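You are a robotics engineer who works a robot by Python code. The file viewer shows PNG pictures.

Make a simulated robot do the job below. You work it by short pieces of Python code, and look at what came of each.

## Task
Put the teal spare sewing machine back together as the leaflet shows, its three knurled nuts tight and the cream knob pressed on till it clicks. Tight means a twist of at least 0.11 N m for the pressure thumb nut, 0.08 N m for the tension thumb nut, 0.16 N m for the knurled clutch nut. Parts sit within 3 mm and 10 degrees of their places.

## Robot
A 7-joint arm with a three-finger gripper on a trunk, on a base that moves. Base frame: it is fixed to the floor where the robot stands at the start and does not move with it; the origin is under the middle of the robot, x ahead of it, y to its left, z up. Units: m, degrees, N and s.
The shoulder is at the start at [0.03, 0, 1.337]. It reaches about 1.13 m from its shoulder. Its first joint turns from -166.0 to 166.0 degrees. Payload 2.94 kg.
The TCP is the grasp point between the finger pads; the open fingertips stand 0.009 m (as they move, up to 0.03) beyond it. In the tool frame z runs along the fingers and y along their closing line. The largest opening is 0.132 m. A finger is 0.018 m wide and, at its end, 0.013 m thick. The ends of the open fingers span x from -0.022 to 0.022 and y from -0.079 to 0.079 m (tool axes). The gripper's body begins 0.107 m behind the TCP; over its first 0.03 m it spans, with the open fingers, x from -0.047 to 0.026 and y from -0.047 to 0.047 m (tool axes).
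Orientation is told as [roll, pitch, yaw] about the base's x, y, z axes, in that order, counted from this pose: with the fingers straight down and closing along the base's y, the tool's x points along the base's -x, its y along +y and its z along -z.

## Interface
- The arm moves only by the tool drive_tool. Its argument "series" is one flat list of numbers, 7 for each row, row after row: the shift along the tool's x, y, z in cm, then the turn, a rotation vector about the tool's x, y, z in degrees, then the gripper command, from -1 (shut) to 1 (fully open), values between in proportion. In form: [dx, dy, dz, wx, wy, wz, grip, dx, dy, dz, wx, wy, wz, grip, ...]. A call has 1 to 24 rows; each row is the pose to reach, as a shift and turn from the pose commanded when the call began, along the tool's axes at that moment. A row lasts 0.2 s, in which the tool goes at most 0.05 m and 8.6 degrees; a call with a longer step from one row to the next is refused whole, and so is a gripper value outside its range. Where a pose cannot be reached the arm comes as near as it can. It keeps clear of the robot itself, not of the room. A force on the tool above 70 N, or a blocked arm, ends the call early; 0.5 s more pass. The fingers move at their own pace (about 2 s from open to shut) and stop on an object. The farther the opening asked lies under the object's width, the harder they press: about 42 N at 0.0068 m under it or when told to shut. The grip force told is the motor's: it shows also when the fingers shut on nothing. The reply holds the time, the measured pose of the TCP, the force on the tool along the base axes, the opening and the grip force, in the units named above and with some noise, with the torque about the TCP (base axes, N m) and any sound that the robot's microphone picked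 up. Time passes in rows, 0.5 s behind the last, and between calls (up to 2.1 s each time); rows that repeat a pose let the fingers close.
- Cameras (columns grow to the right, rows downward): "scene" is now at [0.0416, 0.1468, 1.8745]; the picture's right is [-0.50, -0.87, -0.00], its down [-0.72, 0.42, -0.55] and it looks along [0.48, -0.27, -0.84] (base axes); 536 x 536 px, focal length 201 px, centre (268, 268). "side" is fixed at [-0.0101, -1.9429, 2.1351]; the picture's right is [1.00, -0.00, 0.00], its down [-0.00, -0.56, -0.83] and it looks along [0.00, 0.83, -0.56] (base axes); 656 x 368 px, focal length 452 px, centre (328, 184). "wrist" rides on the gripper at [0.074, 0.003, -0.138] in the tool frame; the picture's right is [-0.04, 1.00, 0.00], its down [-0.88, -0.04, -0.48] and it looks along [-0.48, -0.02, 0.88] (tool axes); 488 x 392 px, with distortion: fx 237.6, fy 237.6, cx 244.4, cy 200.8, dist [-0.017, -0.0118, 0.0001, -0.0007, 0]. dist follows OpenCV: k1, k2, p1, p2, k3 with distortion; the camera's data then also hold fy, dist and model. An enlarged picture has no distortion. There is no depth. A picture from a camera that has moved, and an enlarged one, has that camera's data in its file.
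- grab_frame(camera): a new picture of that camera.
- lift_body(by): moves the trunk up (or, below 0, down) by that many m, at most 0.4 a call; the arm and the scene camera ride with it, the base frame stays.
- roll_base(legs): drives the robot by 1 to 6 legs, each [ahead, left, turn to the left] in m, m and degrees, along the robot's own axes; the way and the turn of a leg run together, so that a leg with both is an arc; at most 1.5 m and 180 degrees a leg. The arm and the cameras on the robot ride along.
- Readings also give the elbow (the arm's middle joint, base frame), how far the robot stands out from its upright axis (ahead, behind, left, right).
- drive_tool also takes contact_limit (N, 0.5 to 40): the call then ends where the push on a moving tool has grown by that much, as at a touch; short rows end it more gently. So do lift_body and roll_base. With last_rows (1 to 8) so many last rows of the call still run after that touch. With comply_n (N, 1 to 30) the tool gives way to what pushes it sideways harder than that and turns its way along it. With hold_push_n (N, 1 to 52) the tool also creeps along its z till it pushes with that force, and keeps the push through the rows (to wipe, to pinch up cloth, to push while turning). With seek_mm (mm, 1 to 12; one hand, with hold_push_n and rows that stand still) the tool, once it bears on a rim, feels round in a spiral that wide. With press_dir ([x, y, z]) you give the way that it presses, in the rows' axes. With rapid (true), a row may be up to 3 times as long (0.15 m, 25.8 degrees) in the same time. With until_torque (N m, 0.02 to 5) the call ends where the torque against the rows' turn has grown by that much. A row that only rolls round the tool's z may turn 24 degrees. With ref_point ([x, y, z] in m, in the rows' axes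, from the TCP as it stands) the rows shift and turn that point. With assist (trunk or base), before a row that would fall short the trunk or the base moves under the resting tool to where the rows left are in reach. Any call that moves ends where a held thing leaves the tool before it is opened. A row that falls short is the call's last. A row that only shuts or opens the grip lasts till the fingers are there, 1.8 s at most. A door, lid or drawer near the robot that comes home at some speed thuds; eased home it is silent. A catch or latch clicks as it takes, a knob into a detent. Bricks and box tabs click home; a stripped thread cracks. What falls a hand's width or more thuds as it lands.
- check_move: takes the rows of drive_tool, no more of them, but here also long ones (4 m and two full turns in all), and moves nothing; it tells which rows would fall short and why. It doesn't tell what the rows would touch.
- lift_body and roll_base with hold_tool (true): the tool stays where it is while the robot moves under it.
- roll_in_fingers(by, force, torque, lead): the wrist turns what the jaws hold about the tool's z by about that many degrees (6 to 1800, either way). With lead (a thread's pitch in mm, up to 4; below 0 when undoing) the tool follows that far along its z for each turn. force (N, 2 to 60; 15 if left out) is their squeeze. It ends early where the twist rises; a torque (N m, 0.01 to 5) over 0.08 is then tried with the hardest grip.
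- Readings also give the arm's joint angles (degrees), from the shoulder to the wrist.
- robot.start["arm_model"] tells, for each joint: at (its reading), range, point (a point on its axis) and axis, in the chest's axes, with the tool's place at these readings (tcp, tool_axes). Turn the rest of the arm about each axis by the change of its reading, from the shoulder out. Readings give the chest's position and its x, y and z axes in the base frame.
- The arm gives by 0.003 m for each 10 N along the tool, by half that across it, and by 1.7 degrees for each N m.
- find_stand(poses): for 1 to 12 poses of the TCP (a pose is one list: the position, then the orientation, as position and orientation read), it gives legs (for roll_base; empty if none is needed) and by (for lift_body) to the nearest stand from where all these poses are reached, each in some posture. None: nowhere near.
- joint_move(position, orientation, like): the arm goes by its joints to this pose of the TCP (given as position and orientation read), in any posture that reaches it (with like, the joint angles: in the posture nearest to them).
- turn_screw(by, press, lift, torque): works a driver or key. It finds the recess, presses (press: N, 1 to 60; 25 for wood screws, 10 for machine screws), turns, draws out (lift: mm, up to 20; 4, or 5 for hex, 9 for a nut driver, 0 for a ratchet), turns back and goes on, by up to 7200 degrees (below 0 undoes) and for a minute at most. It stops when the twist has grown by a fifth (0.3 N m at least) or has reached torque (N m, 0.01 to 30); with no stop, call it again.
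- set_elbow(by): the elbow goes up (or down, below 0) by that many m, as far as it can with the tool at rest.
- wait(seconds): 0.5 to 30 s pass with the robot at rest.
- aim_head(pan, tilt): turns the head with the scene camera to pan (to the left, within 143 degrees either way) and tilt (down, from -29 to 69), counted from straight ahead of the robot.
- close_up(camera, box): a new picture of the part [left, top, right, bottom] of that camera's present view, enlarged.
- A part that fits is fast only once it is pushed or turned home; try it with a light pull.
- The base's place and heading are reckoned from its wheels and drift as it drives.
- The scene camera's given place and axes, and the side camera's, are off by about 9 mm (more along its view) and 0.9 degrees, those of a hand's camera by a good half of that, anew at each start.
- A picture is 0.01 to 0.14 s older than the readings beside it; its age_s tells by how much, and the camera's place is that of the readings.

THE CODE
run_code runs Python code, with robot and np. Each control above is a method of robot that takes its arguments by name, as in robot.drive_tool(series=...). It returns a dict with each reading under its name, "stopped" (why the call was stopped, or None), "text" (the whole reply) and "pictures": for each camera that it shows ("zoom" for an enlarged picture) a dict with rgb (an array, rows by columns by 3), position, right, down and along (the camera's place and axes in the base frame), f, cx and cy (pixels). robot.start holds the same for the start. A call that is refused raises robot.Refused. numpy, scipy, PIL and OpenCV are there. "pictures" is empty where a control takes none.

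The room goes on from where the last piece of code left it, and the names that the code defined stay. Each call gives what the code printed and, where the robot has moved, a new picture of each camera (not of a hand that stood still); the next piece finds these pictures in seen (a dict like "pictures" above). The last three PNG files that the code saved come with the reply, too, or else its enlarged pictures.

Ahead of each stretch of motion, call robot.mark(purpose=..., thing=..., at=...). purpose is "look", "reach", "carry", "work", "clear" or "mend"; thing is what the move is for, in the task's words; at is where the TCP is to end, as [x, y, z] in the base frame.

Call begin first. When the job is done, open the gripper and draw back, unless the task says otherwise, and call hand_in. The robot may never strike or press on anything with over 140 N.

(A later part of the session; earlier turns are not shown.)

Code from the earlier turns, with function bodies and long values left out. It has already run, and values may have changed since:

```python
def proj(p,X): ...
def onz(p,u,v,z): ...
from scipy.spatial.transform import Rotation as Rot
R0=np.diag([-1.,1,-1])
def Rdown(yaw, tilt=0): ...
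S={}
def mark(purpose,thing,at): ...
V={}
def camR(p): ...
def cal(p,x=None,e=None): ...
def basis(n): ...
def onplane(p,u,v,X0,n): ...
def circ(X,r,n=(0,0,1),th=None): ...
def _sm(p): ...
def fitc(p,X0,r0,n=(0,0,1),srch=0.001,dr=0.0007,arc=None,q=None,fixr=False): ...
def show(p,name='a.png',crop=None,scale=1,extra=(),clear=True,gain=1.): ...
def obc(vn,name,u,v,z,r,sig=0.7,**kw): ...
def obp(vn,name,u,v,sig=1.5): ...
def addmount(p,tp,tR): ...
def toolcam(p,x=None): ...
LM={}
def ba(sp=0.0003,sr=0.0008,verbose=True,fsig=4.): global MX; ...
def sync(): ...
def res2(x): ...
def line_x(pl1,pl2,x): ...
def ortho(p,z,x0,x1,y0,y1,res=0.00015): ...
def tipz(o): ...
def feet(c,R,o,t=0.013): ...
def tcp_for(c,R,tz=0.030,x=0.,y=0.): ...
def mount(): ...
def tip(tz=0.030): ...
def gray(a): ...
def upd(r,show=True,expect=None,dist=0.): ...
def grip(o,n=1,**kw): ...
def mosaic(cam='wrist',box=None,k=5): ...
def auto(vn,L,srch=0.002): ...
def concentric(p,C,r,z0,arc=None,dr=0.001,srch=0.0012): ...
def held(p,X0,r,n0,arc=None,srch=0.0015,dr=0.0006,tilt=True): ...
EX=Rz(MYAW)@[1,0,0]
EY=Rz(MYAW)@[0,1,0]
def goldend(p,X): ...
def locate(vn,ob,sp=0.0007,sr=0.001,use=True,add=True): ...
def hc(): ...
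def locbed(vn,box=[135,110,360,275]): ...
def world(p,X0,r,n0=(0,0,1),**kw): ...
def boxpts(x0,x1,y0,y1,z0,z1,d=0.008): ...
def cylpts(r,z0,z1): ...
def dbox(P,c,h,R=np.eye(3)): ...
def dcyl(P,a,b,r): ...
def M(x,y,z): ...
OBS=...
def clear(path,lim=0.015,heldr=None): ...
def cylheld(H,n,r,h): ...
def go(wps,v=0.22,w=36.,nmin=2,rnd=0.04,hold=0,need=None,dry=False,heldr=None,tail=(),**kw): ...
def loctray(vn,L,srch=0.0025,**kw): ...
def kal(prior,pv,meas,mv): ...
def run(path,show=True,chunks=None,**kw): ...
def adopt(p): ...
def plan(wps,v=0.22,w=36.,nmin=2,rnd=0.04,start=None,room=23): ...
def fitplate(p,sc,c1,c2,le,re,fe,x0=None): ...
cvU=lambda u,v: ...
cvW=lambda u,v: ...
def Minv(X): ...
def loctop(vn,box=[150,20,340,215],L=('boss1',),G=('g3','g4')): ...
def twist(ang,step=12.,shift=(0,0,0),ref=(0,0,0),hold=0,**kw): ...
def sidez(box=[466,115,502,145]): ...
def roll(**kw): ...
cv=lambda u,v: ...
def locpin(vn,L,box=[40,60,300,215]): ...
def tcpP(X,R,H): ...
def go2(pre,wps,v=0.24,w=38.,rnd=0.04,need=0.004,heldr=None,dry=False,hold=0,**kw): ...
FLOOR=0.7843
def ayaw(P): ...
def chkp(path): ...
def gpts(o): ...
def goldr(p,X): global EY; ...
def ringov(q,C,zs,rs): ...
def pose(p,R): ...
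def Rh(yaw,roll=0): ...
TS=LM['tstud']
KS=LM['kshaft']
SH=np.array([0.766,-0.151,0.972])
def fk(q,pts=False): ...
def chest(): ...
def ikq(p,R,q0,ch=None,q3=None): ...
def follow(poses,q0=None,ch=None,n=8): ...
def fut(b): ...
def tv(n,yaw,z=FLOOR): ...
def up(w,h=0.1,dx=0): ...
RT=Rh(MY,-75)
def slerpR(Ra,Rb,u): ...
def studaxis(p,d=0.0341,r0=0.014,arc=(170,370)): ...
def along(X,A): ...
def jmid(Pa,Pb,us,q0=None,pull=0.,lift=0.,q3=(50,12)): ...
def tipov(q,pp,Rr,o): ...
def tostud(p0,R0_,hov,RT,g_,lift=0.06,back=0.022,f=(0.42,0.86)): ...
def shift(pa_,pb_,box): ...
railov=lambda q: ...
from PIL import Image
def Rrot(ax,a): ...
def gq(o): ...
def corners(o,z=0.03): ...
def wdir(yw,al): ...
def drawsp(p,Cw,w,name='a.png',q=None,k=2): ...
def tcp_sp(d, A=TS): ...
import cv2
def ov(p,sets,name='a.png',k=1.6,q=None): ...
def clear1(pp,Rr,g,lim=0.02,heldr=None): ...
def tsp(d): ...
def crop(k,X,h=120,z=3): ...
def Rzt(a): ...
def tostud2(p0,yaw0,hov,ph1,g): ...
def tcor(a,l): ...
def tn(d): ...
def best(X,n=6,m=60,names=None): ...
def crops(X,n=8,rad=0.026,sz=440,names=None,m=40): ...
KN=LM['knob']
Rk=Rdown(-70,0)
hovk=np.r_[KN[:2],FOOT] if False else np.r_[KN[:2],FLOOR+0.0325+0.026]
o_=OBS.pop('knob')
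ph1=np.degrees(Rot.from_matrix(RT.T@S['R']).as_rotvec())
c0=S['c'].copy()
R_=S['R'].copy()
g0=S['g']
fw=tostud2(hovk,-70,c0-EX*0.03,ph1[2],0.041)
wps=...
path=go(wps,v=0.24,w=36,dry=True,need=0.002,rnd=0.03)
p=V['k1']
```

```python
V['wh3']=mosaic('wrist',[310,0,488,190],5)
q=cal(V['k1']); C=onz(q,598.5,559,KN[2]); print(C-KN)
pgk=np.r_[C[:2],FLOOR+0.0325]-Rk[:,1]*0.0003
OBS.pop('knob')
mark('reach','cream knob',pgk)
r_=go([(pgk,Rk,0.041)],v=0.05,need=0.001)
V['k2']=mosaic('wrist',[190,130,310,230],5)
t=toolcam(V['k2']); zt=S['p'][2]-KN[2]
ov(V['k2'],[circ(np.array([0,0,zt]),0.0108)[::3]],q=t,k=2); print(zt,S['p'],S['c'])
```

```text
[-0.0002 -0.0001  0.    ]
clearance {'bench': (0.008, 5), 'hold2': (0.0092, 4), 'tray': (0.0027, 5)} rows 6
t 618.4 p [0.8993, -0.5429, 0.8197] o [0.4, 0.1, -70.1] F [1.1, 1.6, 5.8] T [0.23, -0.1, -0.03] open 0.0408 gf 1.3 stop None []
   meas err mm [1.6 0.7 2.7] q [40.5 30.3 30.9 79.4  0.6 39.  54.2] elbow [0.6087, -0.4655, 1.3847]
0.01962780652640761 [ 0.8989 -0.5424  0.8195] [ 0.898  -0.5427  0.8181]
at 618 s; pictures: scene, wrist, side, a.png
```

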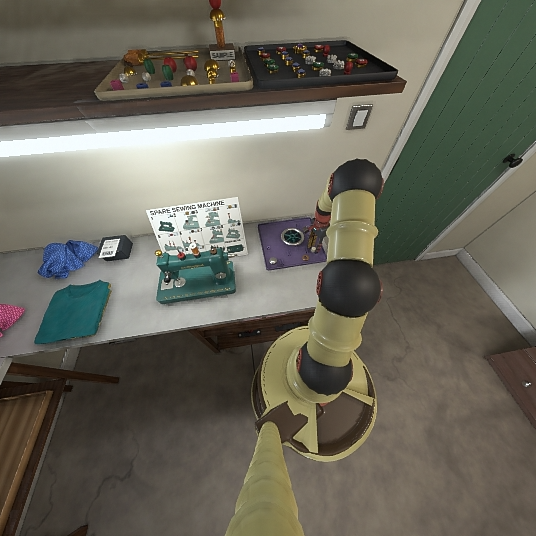

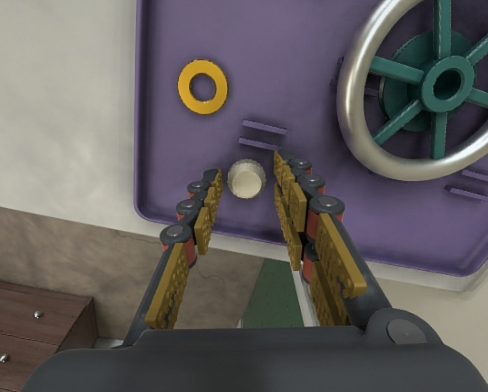

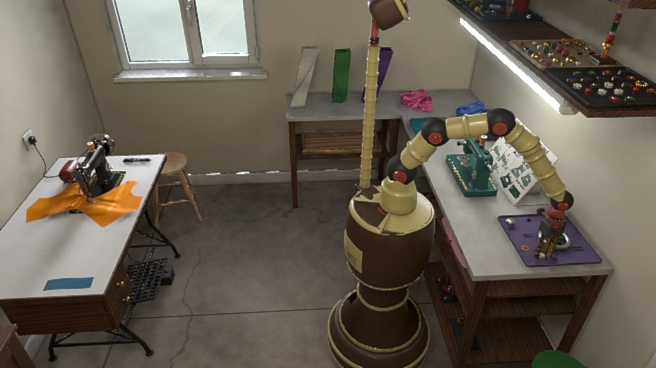

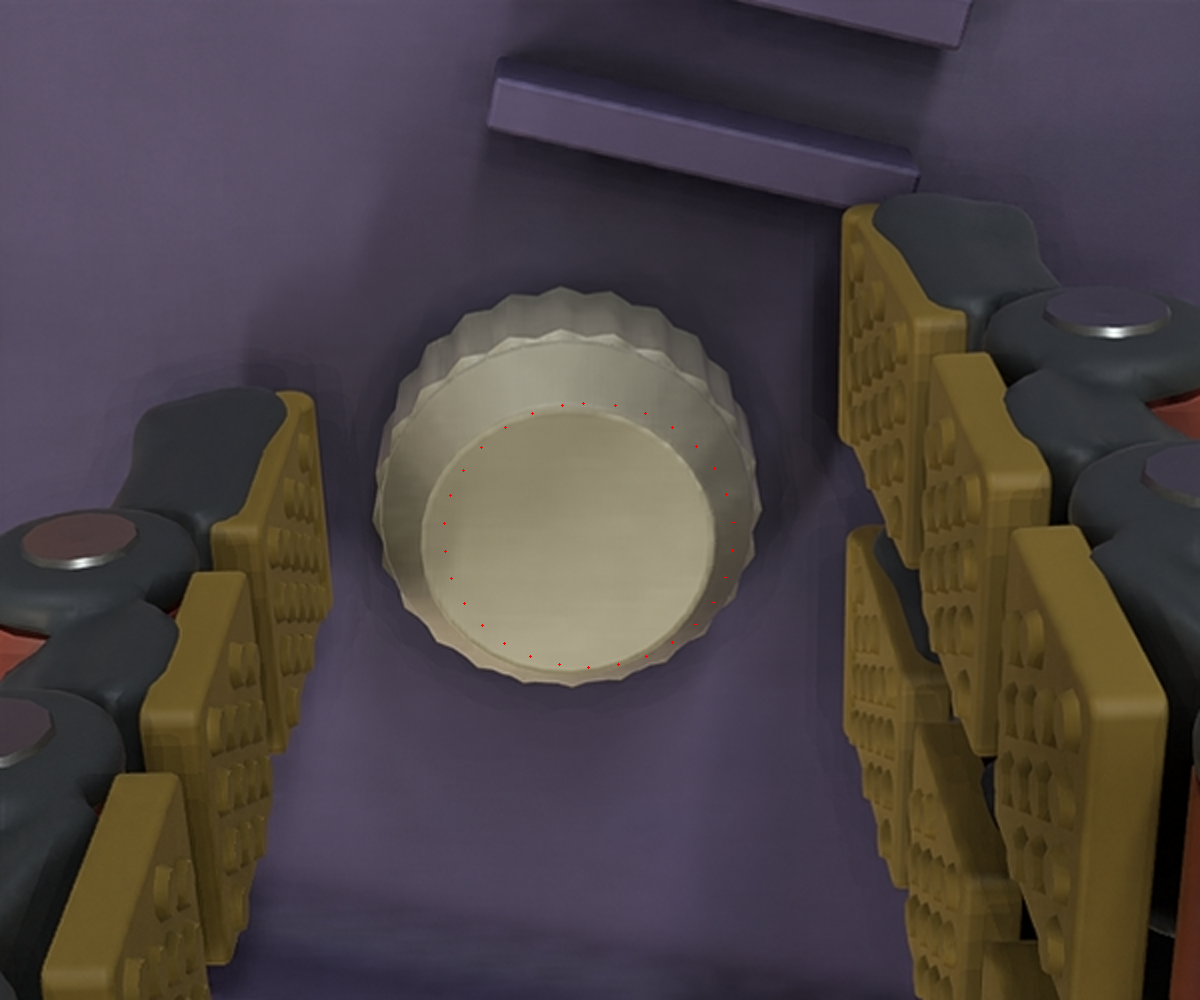

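```python
q=cal(V['k2'])
for uv in ((490,127),(845,204),(915,190)):
    X=onz(q,uv[0]/2,uv[1]/2,FLOOR+0.006); d=X-KN; print(np.round([d@EX*1000,d@EY*1000],1))
Ck=onz(q,568/2,538/2,KN[2]); print(Ck-KN)
Rk2=Rdown(-88,0)
pgk=np.r_[Ck[:2],FLOOR+0.0325]-Rk2[:,1]*0.0003
mark('reach','cream knob',pgk)
path=[(pgk+np.array([0,0,0.0042]),slerpR(Rk,Rk2,0.25),0.041),(pgk+np.array([0,0,0.0042]),slerpR(Rk,Rk2,0.65),0.041),(pgk+np.array([0,0,0.003]),Rk2,0.041),(pgk+np.array([0,0,0.001]),Rk2,0.041),(pgk,Rk2,0.041)]
r_=run(path)
V['k3']=mosaic('wrist',[190,130,310,230],5)
t=toolcam(V['k3']); zt=S['p'][2]-KN[2]
ov(V['k3'],[circ(np.array([0,0,zt]),0.0108)[::3]],q=t,k=2); print(zt,S['p'],S['c'])
```

```text
[-12.4  26.4]
[14.3 26.9]
[18.9 29.2]
[-0.0002  0.0002  0.    ]
t 619.7 p [0.8967, -0.5414, 0.8159] o [-0.5, -0.3, -88.0] F [0.5, -0.8, -0.3] T [0.0, 0.02, 0.01] open 0.0405 gf 0.0 stop None []
   meas err mm [-0.8  0.8 -0.5] q [40.3 30.6 31.  79.3 -0.4 39.2 73.2] elbow [0.6108, -0.4665, 1.3811]
0.016567486043814195 [ 0.8967 -0.5421  0.8164] [ 0.8969 -0.5424  0.8166]
at 620 s; pictures: scene, wrist, side, a.png
```

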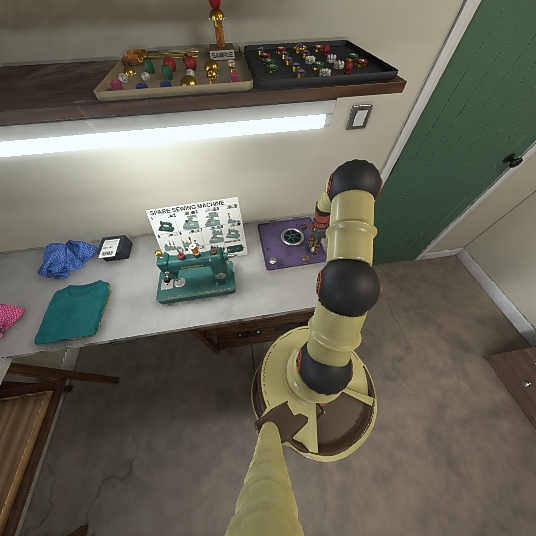

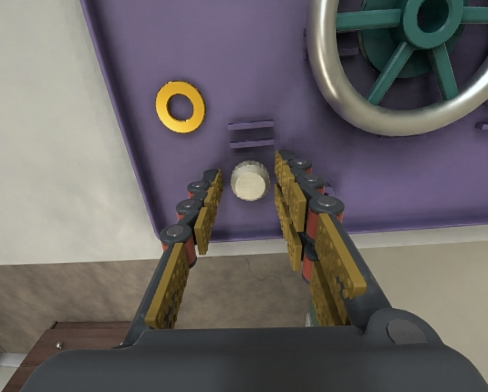

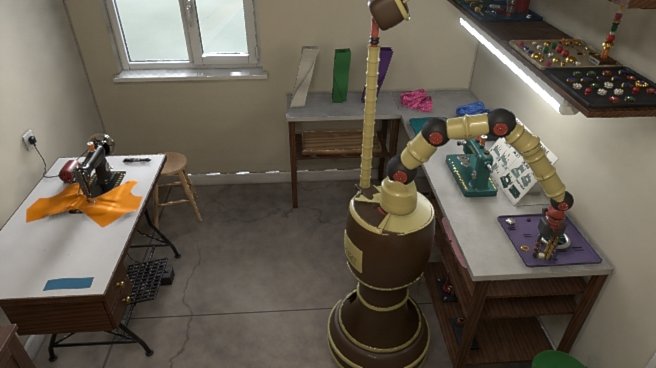

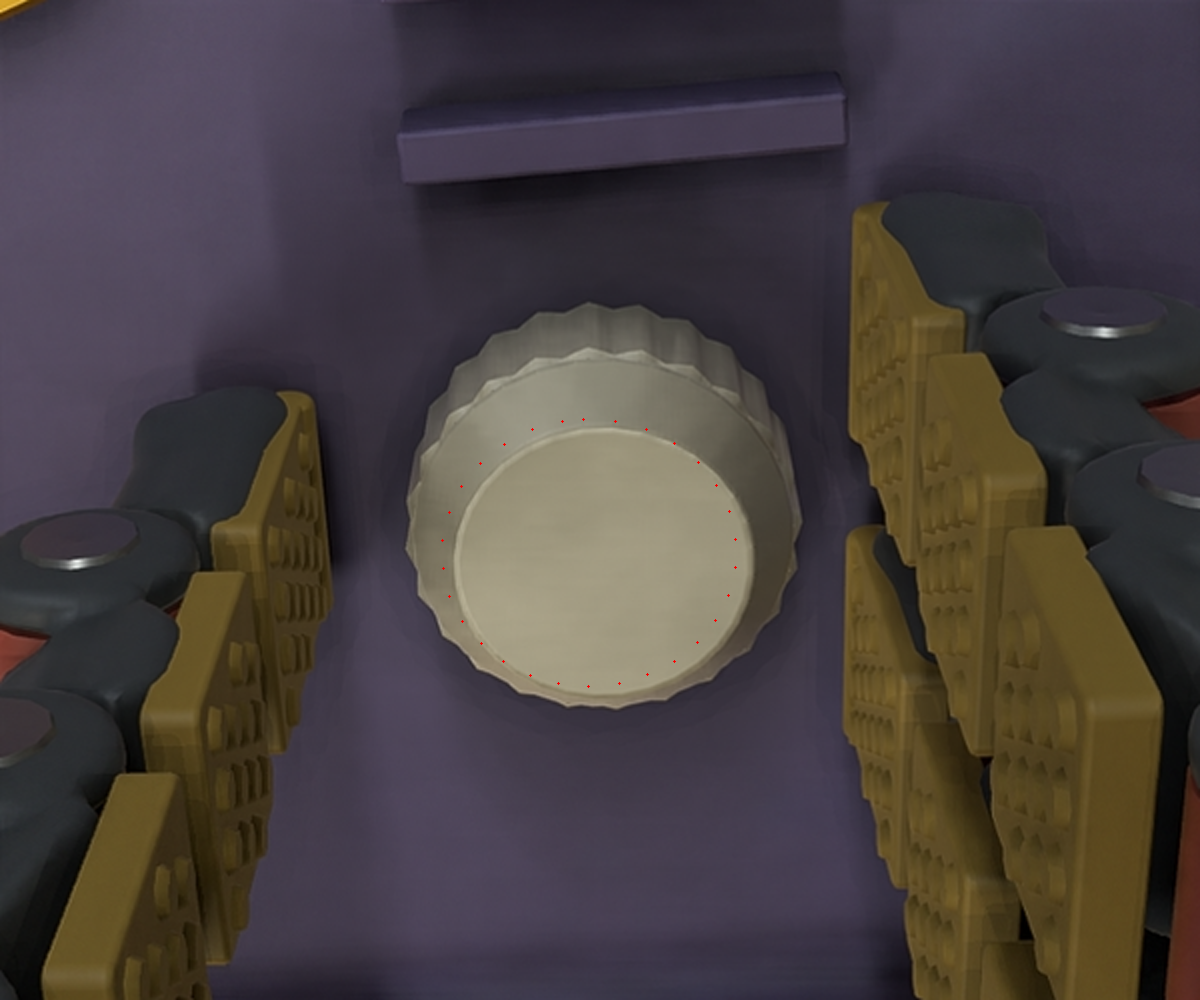

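```python
r_=grip(gq(0.021),2)
V['k4']=mosaic('wrist',[190,130,310,230],5)
t=toolcam(V['k4']); zt=S['p'][2]-KN[2]
res=fitc(t,np.array([0,0.0003,zt]),0.0108,srch=0.0012,dr=0.0004,q=t); print(res, zt)
Hk=res[0].copy() if isinstance(res,tuple) else None
ov(V['k4'],[circ(Hk,res[1])[::3],circ(Hk+[0,0,0.0155],0.015)[::3]],q=t,k=2)
```

```text
t 621.2 p [0.8963, -0.5417, 0.8163] o [-0.1, -0.2, -88.1] F [-0.7, 0.0, 0.5] T [0.02, -0.01, 0.0] open 0.0293 gf 40.9 stop None ['mean force: [-0.11, 0.06, 0.0]']
(array([-0.0004, -0.0001,  0.0163]), np.float64(0.010858666666666668), array([293.3103, 280.9259])) 0.016291049821557713
at 621 s; pictures: scene, wrist, side, a.png
```

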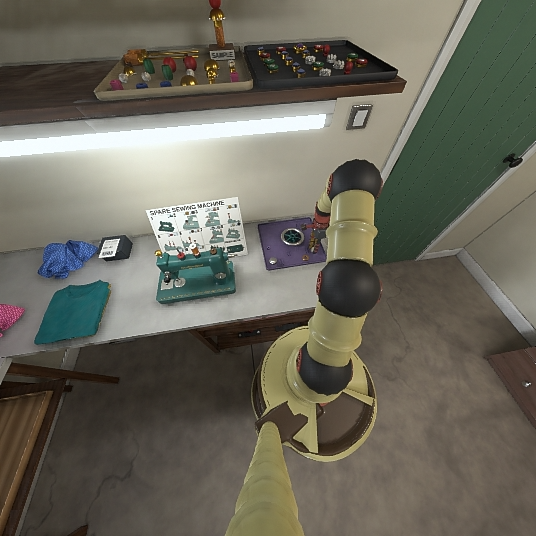

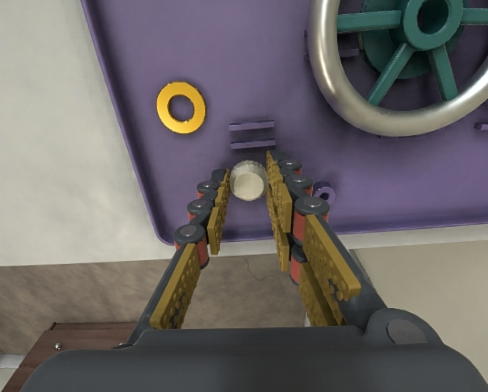

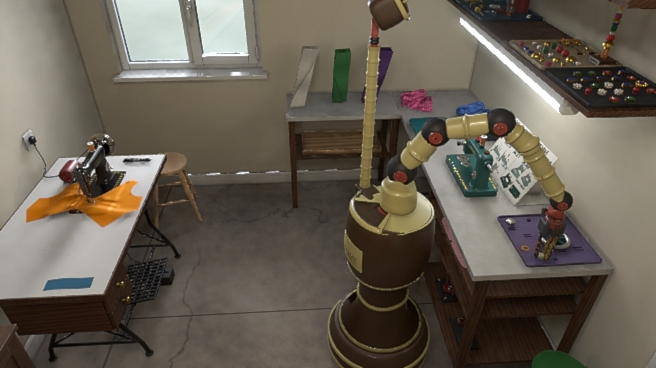

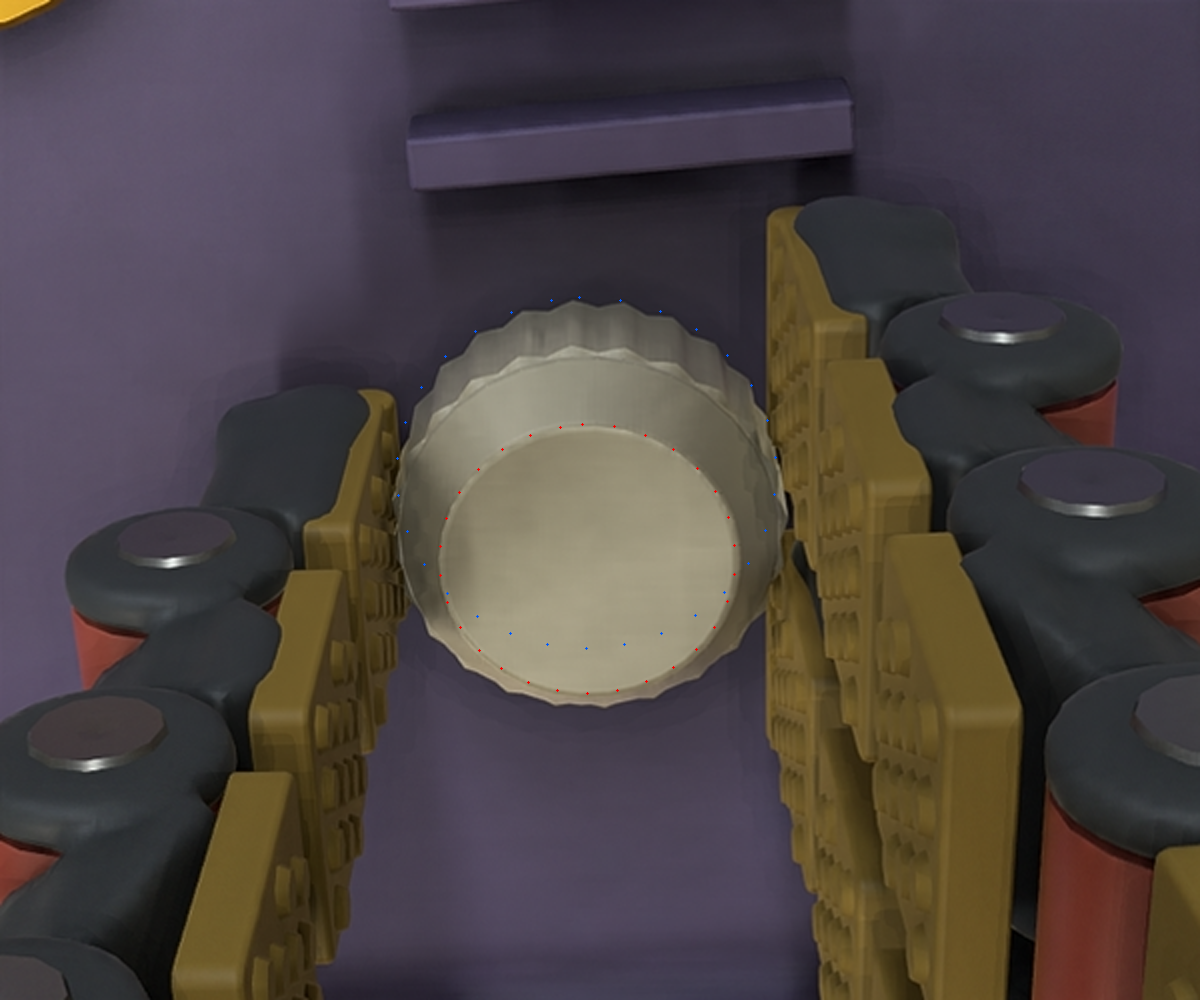

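```python
g_=S['g']; Hkf=np.array([-0.0004,-0.0001,0.0318])
RK=RT@Rzt(-25)
hov=KS-EX*0.020-RK@Hkf
base=tostud2(S['c'],-88,hov,-25,g_)
def Rmid(f,ph): return slerpR(Rdown(4,0),RT,f)@Rzt(ph)
wps=[(S['c']+np.array([-0.005,0.003,0.06]),Rk2,g_),(np.array([0.68,-0.27,0.915]),Rmid(0.42,40),g_),(np.array([0.632,-0.125,0.893]),Rmid(0.9,-18),g_),(hov-EX*0.022,RK,g_),(hov,RK,g_)]
out=follow([(w[0],w[1]) for w in wps])
path=go(wps,v=0.24,w=36,dry=True,need=0.002)
print(chkp(path))
clear1(KS+EX*0.011-RK@Hkf,RK,0.03,0.03)
```

```text
[ 0.892 -0.539  0.877] [40. 26. 30. 81.  0. 44. 73.] 0.0
[ 0.68  -0.27   0.915] [ -12.   -8.   41.  131. -102.   34.  145.] 0.0
[ 0.632 -0.125  0.893] [ -49.   21.   55.  115. -105.   85.  103.] 0.0
[ 0.636 -0.07   0.886] [ -50.   29.   55.  107. -108.   93.   90.] 0.0
[ 0.658 -0.068  0.886] [ -46.   29.   55.  106. -112.   94.   89.] 0.0
clearance {'bench': (0.0109, 0), 'tray': (0.0056, 0)} rows 40
would fall short: row 21, 22, 23, 24 (row 21: joint 3, 5 at its end (1 is at the shoulder); short by 0.006 m and 71.0 degrees; another posture of the arm reaches the last pose; with assist the robot looks for a place from which the rows are in reach)
False
clearance {'bed': (0.0283, 0), 'pillar': (0.0042, 0), 'kshaft': (0.0095, 0), 'kdial': (0.0032, 0)} rows 1
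at 621 s; pictures: scene, wrist, side
```

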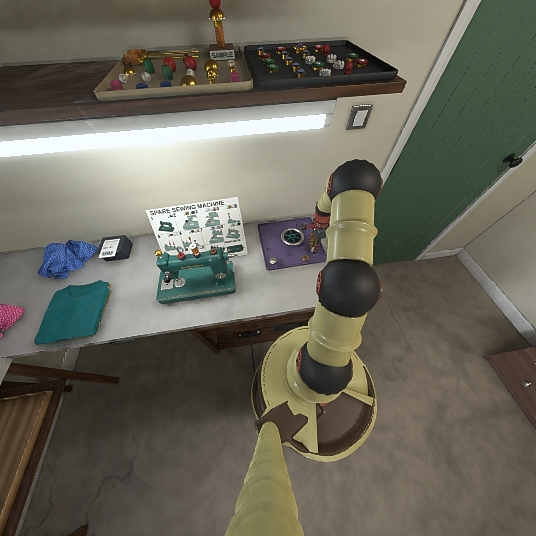

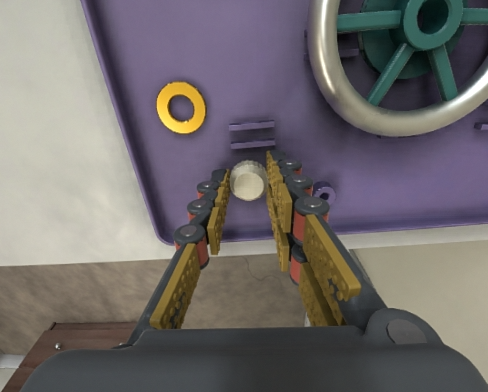

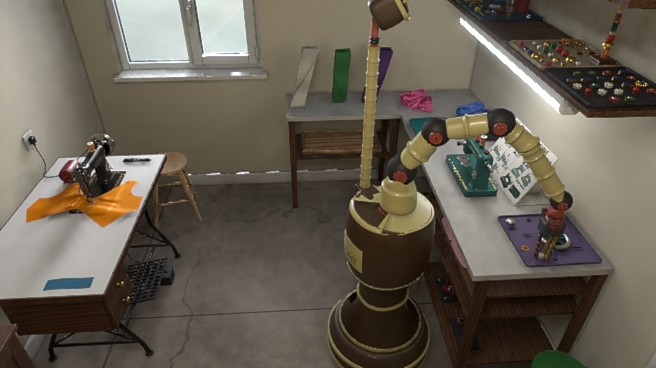

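```python
def tryw(wps,**k):
    path=go(wps,v=0.24,w=36,dry=True,need=0.002,**k); return chkp(path)
w0=(S['c']+np.array([-0.005,0.003,0.06]),Rk2,g_)
cands=[[w0,(np.array([0.665,-0.18,0.935]),Rmid(0.42,35),g_),(np.array([0.625,-0.085,0.897]),Rmid(0.88,-15),g_),(hov-EX*0.020,RK,g_),(hov,RK,g_)],
       [w0,(np.array([0.68,-0.22,0.93]),Rmid(0.28,40),g_),(np.array([0.635,-0.09,0.905]),Rmid(0.75,-8),g_),(hov-EX*0.020,RK,g_),(hov,RK,g_)],
       [w0,(np.array([0.68,-0.22,0.93]),Rrot([0,0,1],-25)@Rmid(0.35,10),g_),(np.array([0.635,-0.09,0.905]),Rmid(0.8,-12),g_),(hov-EX*0.020,RK,g_),(hov,RK,g_)]]
oks=[]
for c in cands:
    follow([(w[0],w[1]) for w in c]); oks.append(tryw(c))
print(oks)
```

```text
[ 0.892 -0.539  0.877] [40. 26. 30. 81.  0. 44. 73.] 0.0
[ 0.665 -0.18   0.935] [-26.  -5.  39. 124. -80.  38. 129.] 0.0
[ 0.625 -0.085  0.897] [ -52.   21.   51.  113. -101.   82.  102.] 0.0
[ 0.638 -0.069  0.886] [ -50.   29.   54.  107. -109.   94.   90.] 0.0
[ 0.658 -0.068  0.886] [ -46.   30.   54.  107. -112.   94.   89.] 0.0
clearance {'bench': (0.0109, 0), 'tray': (0.0056, 0)} rows 40
would fall short: row 21, 22, 23, 24 (row 21: joint 3, 5 at its end (1 is at the shoulder); short by 0.003 m and 76.0 degrees; another posture of the arm reaches the last pose; with assist the robot looks for a place from which the rows are in reach)
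[ 0.892 -0.539  0.877] [40. 26. 30. 81.  0. 44. 73.] 0.0
[ 0.68 -0.22  0.93] [-12.  -7.  37. 123. -60.  27. 111.] 0.0
[ 0.635 -0.09   0.905] [-49.  14.  47. 115. -96.  69. 106.] 0.0
[ 0.638 -0.069  0.886] [ -50.   29.   54.  107. -109.   94.   90.] 0.0
[ 0.658 -0.068  0.886] [ -46.   30.   54.  107. -112.   94.   89.] 0.0
clearance {'bench': (0.011, 0), 'tray': (0.0057, 0)} rows 40
would fall short: row 21, 22, 23, 24 (row 21: joint 3, 5 at its end (1 is at the shoulder); short by 0.003 m and 77.0 degrees; another posture of the arm reaches the last pose; with assist the robot looks for a place from which the rows are in reach)
[ 0.892 -0.539  0.877] [40. 26. 30. 81.  0. 44. 73.] 0.0
[ 0.68 -0.22  0.93] [-18.  -1.  37. 116. -54.  43.  98.] 0.0
[ 0.635 -0.09   0.905] [-50.  16.  49. 115. -99.  74. 103.] 0.0
[ 0.638 -0.069  0.886] [ -50.   30.   54.  108. -109.   94.   90.] 0.0
[ 0.658 -0.068  0.886] [ -46.   30.   53.  107. -112.   94.   89.] 0.0
clearance {'bench': (0.0109, 0), 'tray': (0.0056, 0)} rows 40
would fall short: row 21, 22, 23, 24 (row 21: joint 3, 5 at its end (1 is at the shoulder); short by 0.002 m and 76.0 degrees; another posture of the arm reaches the last pose; with assist the robot looks for a place from which the rows are in reach)
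[False, False, False]
at 621 s; pictures: scene, wrist, side
```

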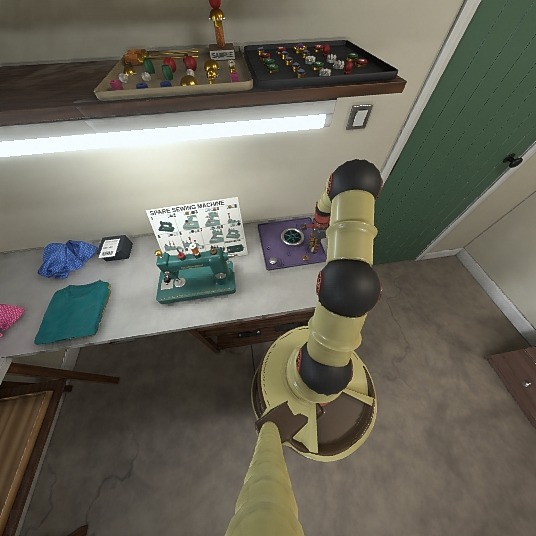

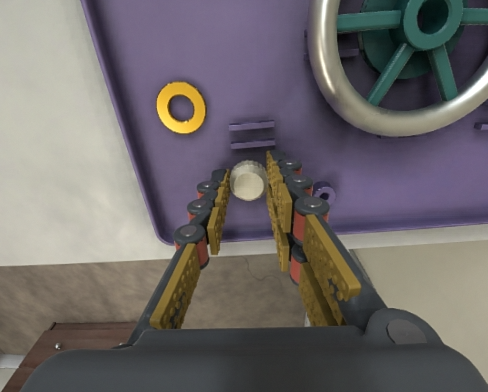

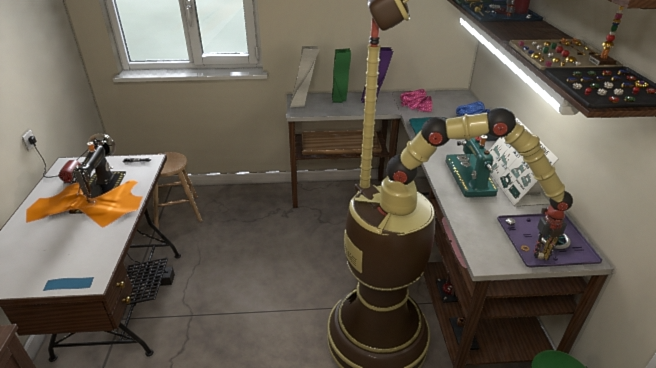

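```python
import io,contextlib
def quiet(f,*a,**k):
    b=io.StringIO()
    with contextlib.redirect_stdout(b): r=f(*a,**k)
    return r,b.getvalue()
res=[]
for name,mid in {
 'vert':[(np.array([0.68,-0.22,0.93]),Rdown(-55,0)),(np.array([0.635,-0.08,0.915]),Rrot([0,0,1],-15)@Rmid(0.55,10))],
 'right':[(np.array([0.70,-0.27,0.93]),Rrot([0,0,1],-70)@Rmid(0.25,0)),(np.array([0.64,-0.10,0.905]),Rrot([0,0,1],-25)@Rmid(0.7,-10))],
 'right2':[(np.array([0.70,-0.27,0.93]),Rrot([0,0,1],-60)@Rmid(0.4,-20)),(np.array([0.64,-0.10,0.905]),Rrot([0,0,1],-20)@Rmid(0.8,-25))],
 }.items():
    for ph in (-25,-75,-105):
        RK_=RT@Rzt(ph); hv=KS-EX*0.020-RK_@Hkf
        c=[w0,(mid[0][0],mid[0][1]@Rzt(0.35*(ph+25)),g_),(mid[1][0],mid[1][1]@Rzt(0.75*(ph+25)),g_),(hv-EX*0.018,RK_,g_),(hv,RK_,g_)]
        ok,txt=quiet(tryw,c); print(name,ph,ok,txt[:230].replace('\n',' | '))
        res.append((name,ph,ok,c))
```

```text
vert -25 False clearance {'bench': (0.0109, 0), 'tray': (0.0056, 0)} rows 44 | would fall short: row 21, 22, 23, 24 (row 21: joint 3, 5 at its end (1 is at the shoulder); short by 0.003 m and 78.0 degrees; another posture of the arm reaches the la
vert -75 False clearance {'bench': (0.0112, 0), 'tray': (0.0059, 0)} rows 50 | would fall short: row 19, 20, 21, 22, 23, 24 (row 19: joint 3, 7 at its end (1 is at the shoulder); short by 0.003 m and 79.0 degrees; another posture of the arm reache
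vert -105 False clearance {'bench': (0.0111, 0), 'tray': (0.0058, 0)} rows 53 | would fall short: row 18, 19, 20, 21, 22, 23 (row 18: joint 3, 7 at its end (1 is at the shoulder); short by 0.002 m and 43.0 degrees; another posture of the arm reache
right -25 False clearance {'bench': (0.011, 0), 'tray': (0.0057, 0)} rows 40 | would fall short: row 21, 22, 23, 24 (row 21: joint 3, 5 at its end (1 is at the shoulder); short by 0.003 m and 79.0 degrees; another posture of the arm reaches the las
right -75 False clearance {'bench': (0.0111, 0), 'tray': (0.0058, 0)} rows 44 | would fall short: row 19, 20, 21, 22, 23, 24 (row 19: joint 3, 7 at its end (1 is at the shoulder); short by 0.003 m and 68.0 degrees; another posture of the arm reache
right -105 False clearance {'bench': (0.0108, 0), 'tray': (0.0055, 0)} rows 53 | would fall short: row 18, 19, 20, 21, 22 (row 18: joint 3, 7 at its end (1 is at the shoulder); short by 0.001 m and 34.0 degrees; another posture of the arm reaches th
right2 -25 False clearance {'bench': (0.0109, 0), 'tray': (0.0056, 0)} rows 40 | would fall short: row 21, 22, 23, 24 (row 21: joint 3, 5 at its end (1 is at the shoulder); short by 0.004 m and 79.0 degrees; another posture of the arm reaches the la
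right2 -75 False clearance {'bench': (0.0111, 0), 'tray': (0.0058, 0)} rows 44 | would fall short: row 19, 20, 21, 22, 23, 24 (row 19: joint 3, 7 at its end (1 is at the shoulder); short by 0.004 m and 56.0 degrees; another posture of the arm reache
right2 -105 False clearance {'bench': (0.0108, 0), 'tray': (0.0055, 0)} rows 53 | would fall short: row 18, 19, 20, 21, 22 (row 18: joint 3, 7 at its end (1 is at the shoulder); short by 0.002 m and 28.0 degrees; another posture of the arm reaches th
at 621 s; pictures: scene, wrist, side
```

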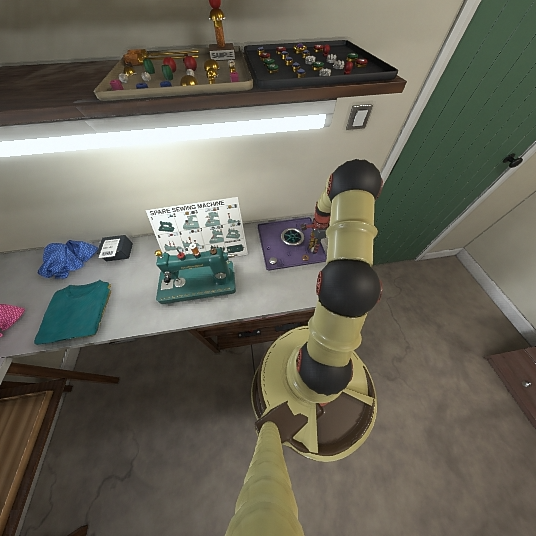

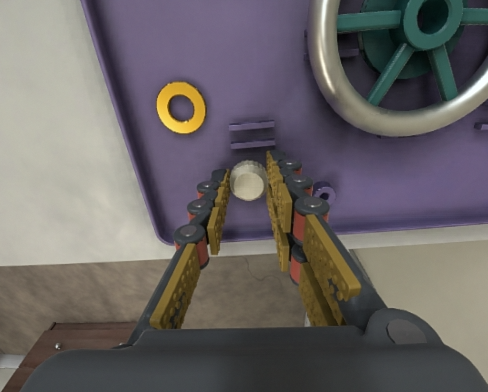

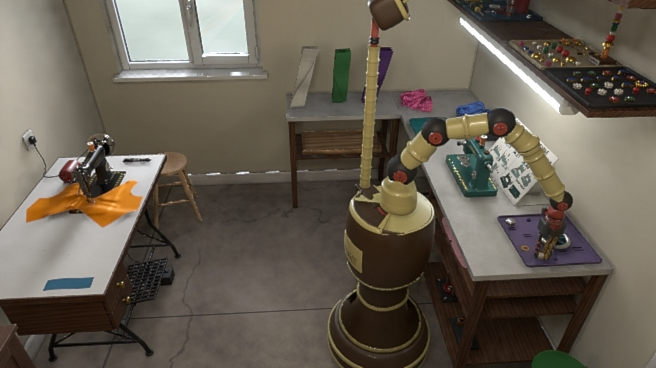

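```python
def chkw(wps):
    ok,txt=quiet(tryw,wps); return ok,txt.split('\n')[1][:200] if len(txt.split('\n'))>1 else txt
RK=RT@Rzt(-25)
mid=(np.array([0.665,-0.18,0.94]),Rmid(0.42,35),g_)
for name,c in {
 'to stud front':[w0,mid,(np.array([0.607,0.04,0.952]),Rmid(0.86,-15),g_),(np.array([0.607,0.10,0.95]),RK,g_)],
 'via stud front':[w0,mid,(np.array([0.607,0.04,0.952]),Rmid(0.86,-15),g_),(np.array([0.615,0.05,0.94]),RK,g_),(np.array([0.64,-0.068,0.886]),RK,g_),(np.array([0.69,-0.066,0.886]),RK,g_)],
 'high':[w0,mid,(np.array([0.64,-0.068,0.96]),RK,g_)],
 'f.7':[w0,mid,(np.array([0.64,-0.068,0.886]),Rmid(0.7,0),g_)],
 'f.85':[w0,mid,(np.array([0.64,-0.068,0.886]),Rmid(0.85,-15),g_)],
 'x.66':[w0,mid,(np.array([0.66,-0.068,0.89]),RK,g_)],
 }.items():
    try: print(name,chkw(c))
    except Exception as e: print(name,'err',e)
def ori(Rr): return [float(x) for x in Rot.from_matrix(Rr@R0.T).as_euler('xyz',degrees=True)]
print(robot.find_stand(poses=[list(map(float,KS-EX*d-RK@Hkf))+ori(RK) for d in (0.04,-0.011)])['text'])
print(robot.start['arm_model'])
```

```text
to stud front (False, 'would fall short: row 22, 23, 24 (row 22: joint 3, 5 at its end (1 is at the shoulder); short by 0.006 m and 96.0 degrees; another posture of the arm reaches the last pose; with assist the robot looks')
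via stud front (False, 'would fall short: row 20, 21, 22, 23, 24 (row 20: joint 3, 5 at its end (1 is at the shoulder); short by 0.005 m and 87.0 degrees; another posture of the arm reaches the last pose; with assist the rob')
high (False, 'would fall short: row 22, 23, 24 (row 22: joint 3, 5 at its end (1 is at the shoulder); short by 0.003 m and 70.0 degrees; another posture of the arm reaches the last pose; with assist the robot looks')
f.7 (True, 'every row is in reach')
f.85 (True, 'every row is in reach')
x.66 (False, 'would fall short: row 22, 23, 24 (row 22: joint 3, 5 at its end (1 is at the shoulder); short by 0.003 m and 70.0 degrees; another posture of the arm reaches the last pose; with assist the robot looks')
legs: []
by: 0.0
{'at': [62.13, 9.26, 33.15, 99.29, 0.04, 38.18, -62.17], 'range': [[-164.0, 164.0], [-84.0, 118.0], [-26.0, 95.0], [2.0, 147.0], [-164.0, 164.0], [-115.0, 115.0], [-172.0, 172.0]], 'point': [[0.0273, 0.0028, -0.1769], [0.0269, 0.0032, 0.0011], [0.0432, -0.028, 0.2219], [0.1278, -0.1882, 0.3595], [0.1815, -0.2896, 0.282], [0.2633, -0.4438, 0.0622], [0.2636, -0.4441, -0.0078]], 'axis': [[0.0023, -0.0024, -1.0], [0.884, 0.4675, 0.0009], [0.884, 0.4675, 0.0009], [0.884, 0.4675, 0.0009], [0.2915, -0.5497, -0.7829], [0.8842, 0.467, 0.0013], [0.0035, -0.0039, -1.0]], 'slides': [False, False, False, False, False, False, False], 'tcp': [0.2643, -0.4449, -0.2058], 'tool_axes': [[-1.0, -0.0001, -0.0035], [-0.0001, 1.0, -0.0039], [0.0035, -0.0039, -1.0]]}
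at 621 s; pictures: scene, wrist, side
```

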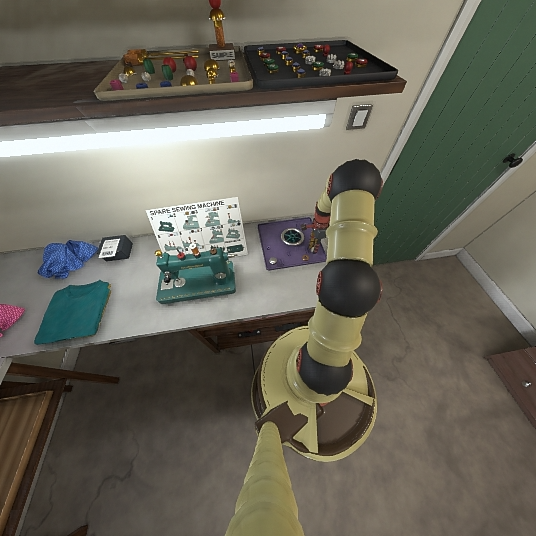

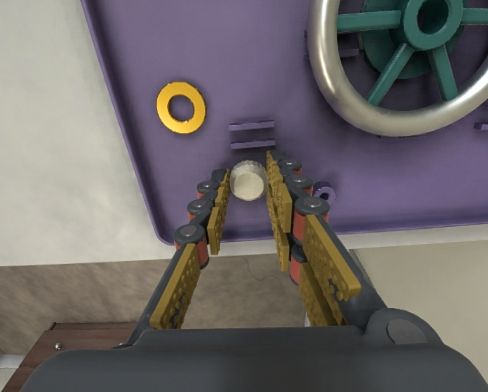

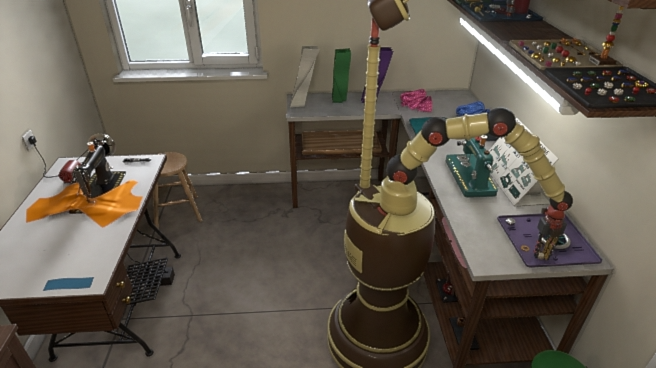

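```python
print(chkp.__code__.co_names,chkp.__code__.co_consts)
rev=[(hovk+np.array([-0.012,0.012,0.05]),Rk,g_),(np.array([0.665,-0.22,0.94]),fw[1][1],g_),(fw[2][0],fw[2][1],g_),(np.array([0.6,0.13,0.95]),fw[3][1],g_)]
print('rev',chkw(rev))
for ph in (30,0):
    RK_=RT@Rzt(ph)
    print('ph',ph,chkw([w0,(np.array([0.665,-0.18,0.94]),Rmid(0.42,55+ph*0.4),g_),(np.array([0.625,-0.085,0.897]),Rmid(0.88,ph+8),g_),(np.array([0.66,-0.068,0.886]),RK_,g_)]))
for z in (1.0,1.05):
    print('z',z,chkw([w0,(np.array([0.68,-0.22,z]),Rmid(0.3,45),g_),(np.array([0.625,-0.085,0.93]),Rmid(0.88,-15),g_),(np.array([0.66,-0.068,0.886]),RK,g_)]))
```

```text
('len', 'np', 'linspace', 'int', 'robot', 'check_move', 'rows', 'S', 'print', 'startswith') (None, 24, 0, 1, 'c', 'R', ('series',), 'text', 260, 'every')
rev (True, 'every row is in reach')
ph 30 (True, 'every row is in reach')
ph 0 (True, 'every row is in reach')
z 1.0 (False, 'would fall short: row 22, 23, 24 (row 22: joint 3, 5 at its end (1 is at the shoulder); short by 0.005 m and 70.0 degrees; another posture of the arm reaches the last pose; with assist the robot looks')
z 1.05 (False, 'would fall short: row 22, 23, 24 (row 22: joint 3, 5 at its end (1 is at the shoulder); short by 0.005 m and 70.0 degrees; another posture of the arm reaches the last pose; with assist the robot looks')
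at 621 s; pictures: scene, wrist, side
```

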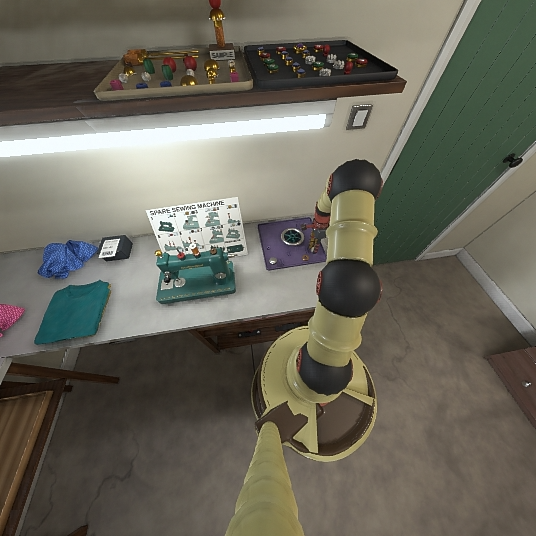

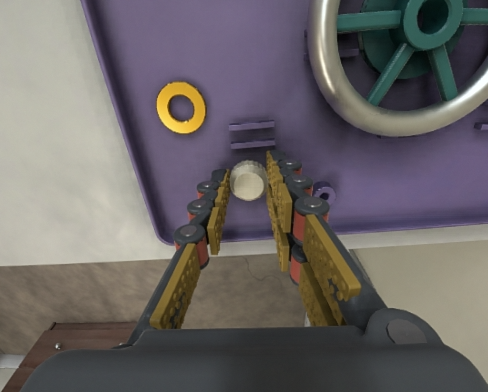

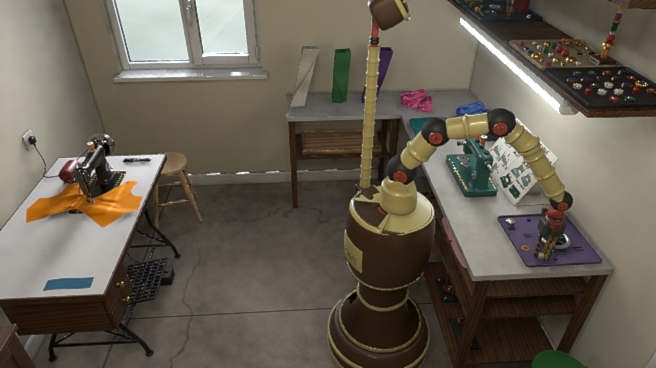

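```python
RK=RT.copy(); hov=KS-EX*0.020-RK@Hkf
wps=[w0,(np.array([0.668,-0.19,0.93]),Rmid(0.42,42),g_),(np.array([0.630,-0.088,0.895]),Rmid(0.88,5),g_),(hov-EX*0.018,RK,g_),(hov,RK,g_)]
if tryw(wps):
    mark('carry','cream knob',hov)
    r_=go(wps,v=0.24,w=36,need=0.002)
V['k5']=mosaic('wrist',[180,100,320,220],5)
ov(V['k5'],[circ(KS,0.003,EX)[::4],circ(KS+EX*0.011,0.0225,EX)[::2]],k=1.7)
```

```text
clearance {'bench': (0.0112, 0), 'tray': (0.0059, 0)} rows 36
every row is in reach
clearance {'bench': (0.0112, 0), 'tray': (0.0059, 0)} rows 36
t 625.7 p [0.668, -0.1903, 0.9257] o [-8.1, -39.8, -8.5] F [0.1, 0.5, 1.2] T [0.05, 0.1, 0.0] open 0.0293 gf 40.4 stop None []
t 629.6 p [0.6588, -0.0696, 0.8868] o [-90.1, -14.5, 94.4] F [-0.2, -0.4, 0.3] T [-0.01, 0.02, 0.0] open 0.0293 gf 40.7 stop None []
   meas err mm [-0.3 -0.9  0.4] q [ -46.1   10.3   79.7   90.5 -113.    90.4  105.1] elbow [0.3758, -0.1298, 1.3]
at 630 s; pictures: scene, wrist, side, a.png
```

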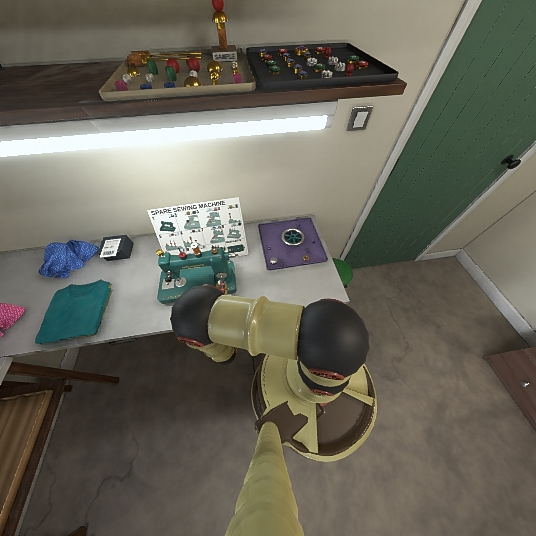

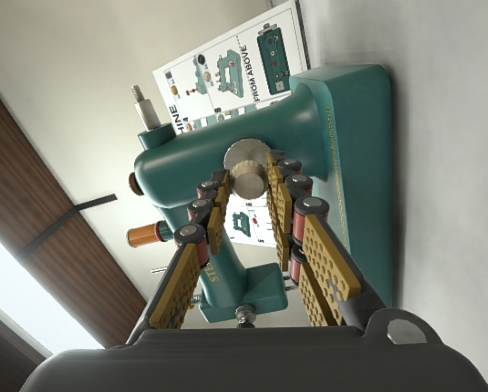

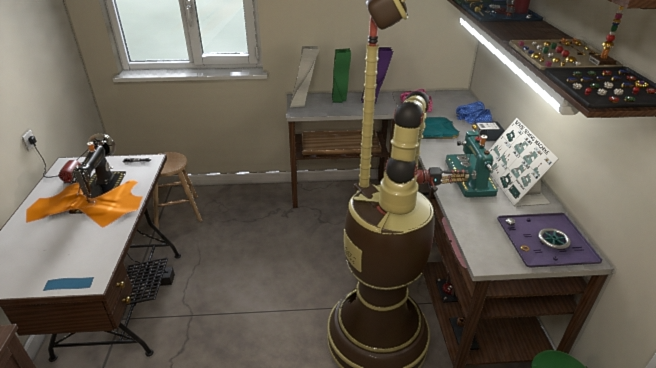

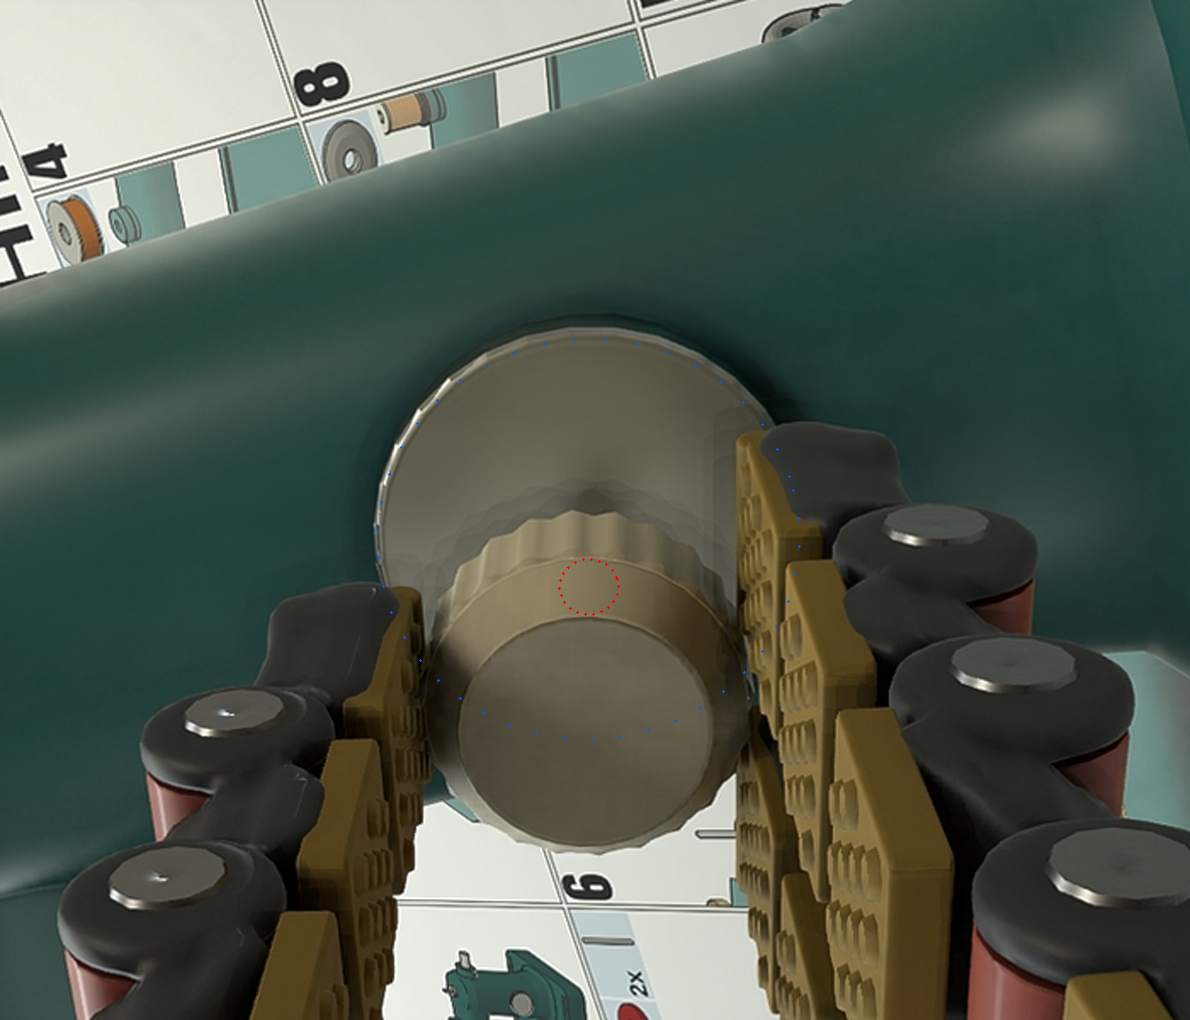

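```python
V['s5']=mosaic('wrist',[100,60,220,180],6)
for k,arc in (('X2',None),('m12',None),('k5',(165,325))):
    for d,r in ((0.011,0.0223),(0.0118,0.023)):
        try:
            V[k].pop('_ov',None)
            c,rr,_=fitc(V[k],KS+EX*d,r,EX,srch=0.002,dr=0.0004,arc=arc); e=c-KS
            print(k,d,np.round([e@EY*1000,e[2]*1000,rr*2000],2))
        except Exception as ex: print(k,ex)
c,rr,_=fitc(V['k5'],KS+EX*0.0118,0.023,EX,srch=0.002,dr=0.0006,arc=(165,325))
ov(V['k5'],[circ(c,rr,EX)],k=1.7)
ov(V['s5'],[SH],k=1.5,name='b.png')
```

```text
X2 0.011 [ 0.07 -0.72 45.96]
X2 0.0118 [ 0.56 -1.22 46.35]
m12 0.011 [-1.68 -1.36 46.04]
m12 0.0118 [-2.37 -1.75 46.18]
k5 0.011 [-0.72 -0.4  45.88]
k5 0.0118 [-0.28 -0.35 46.32]
at 630 s; pictures: a.png, b.png
```

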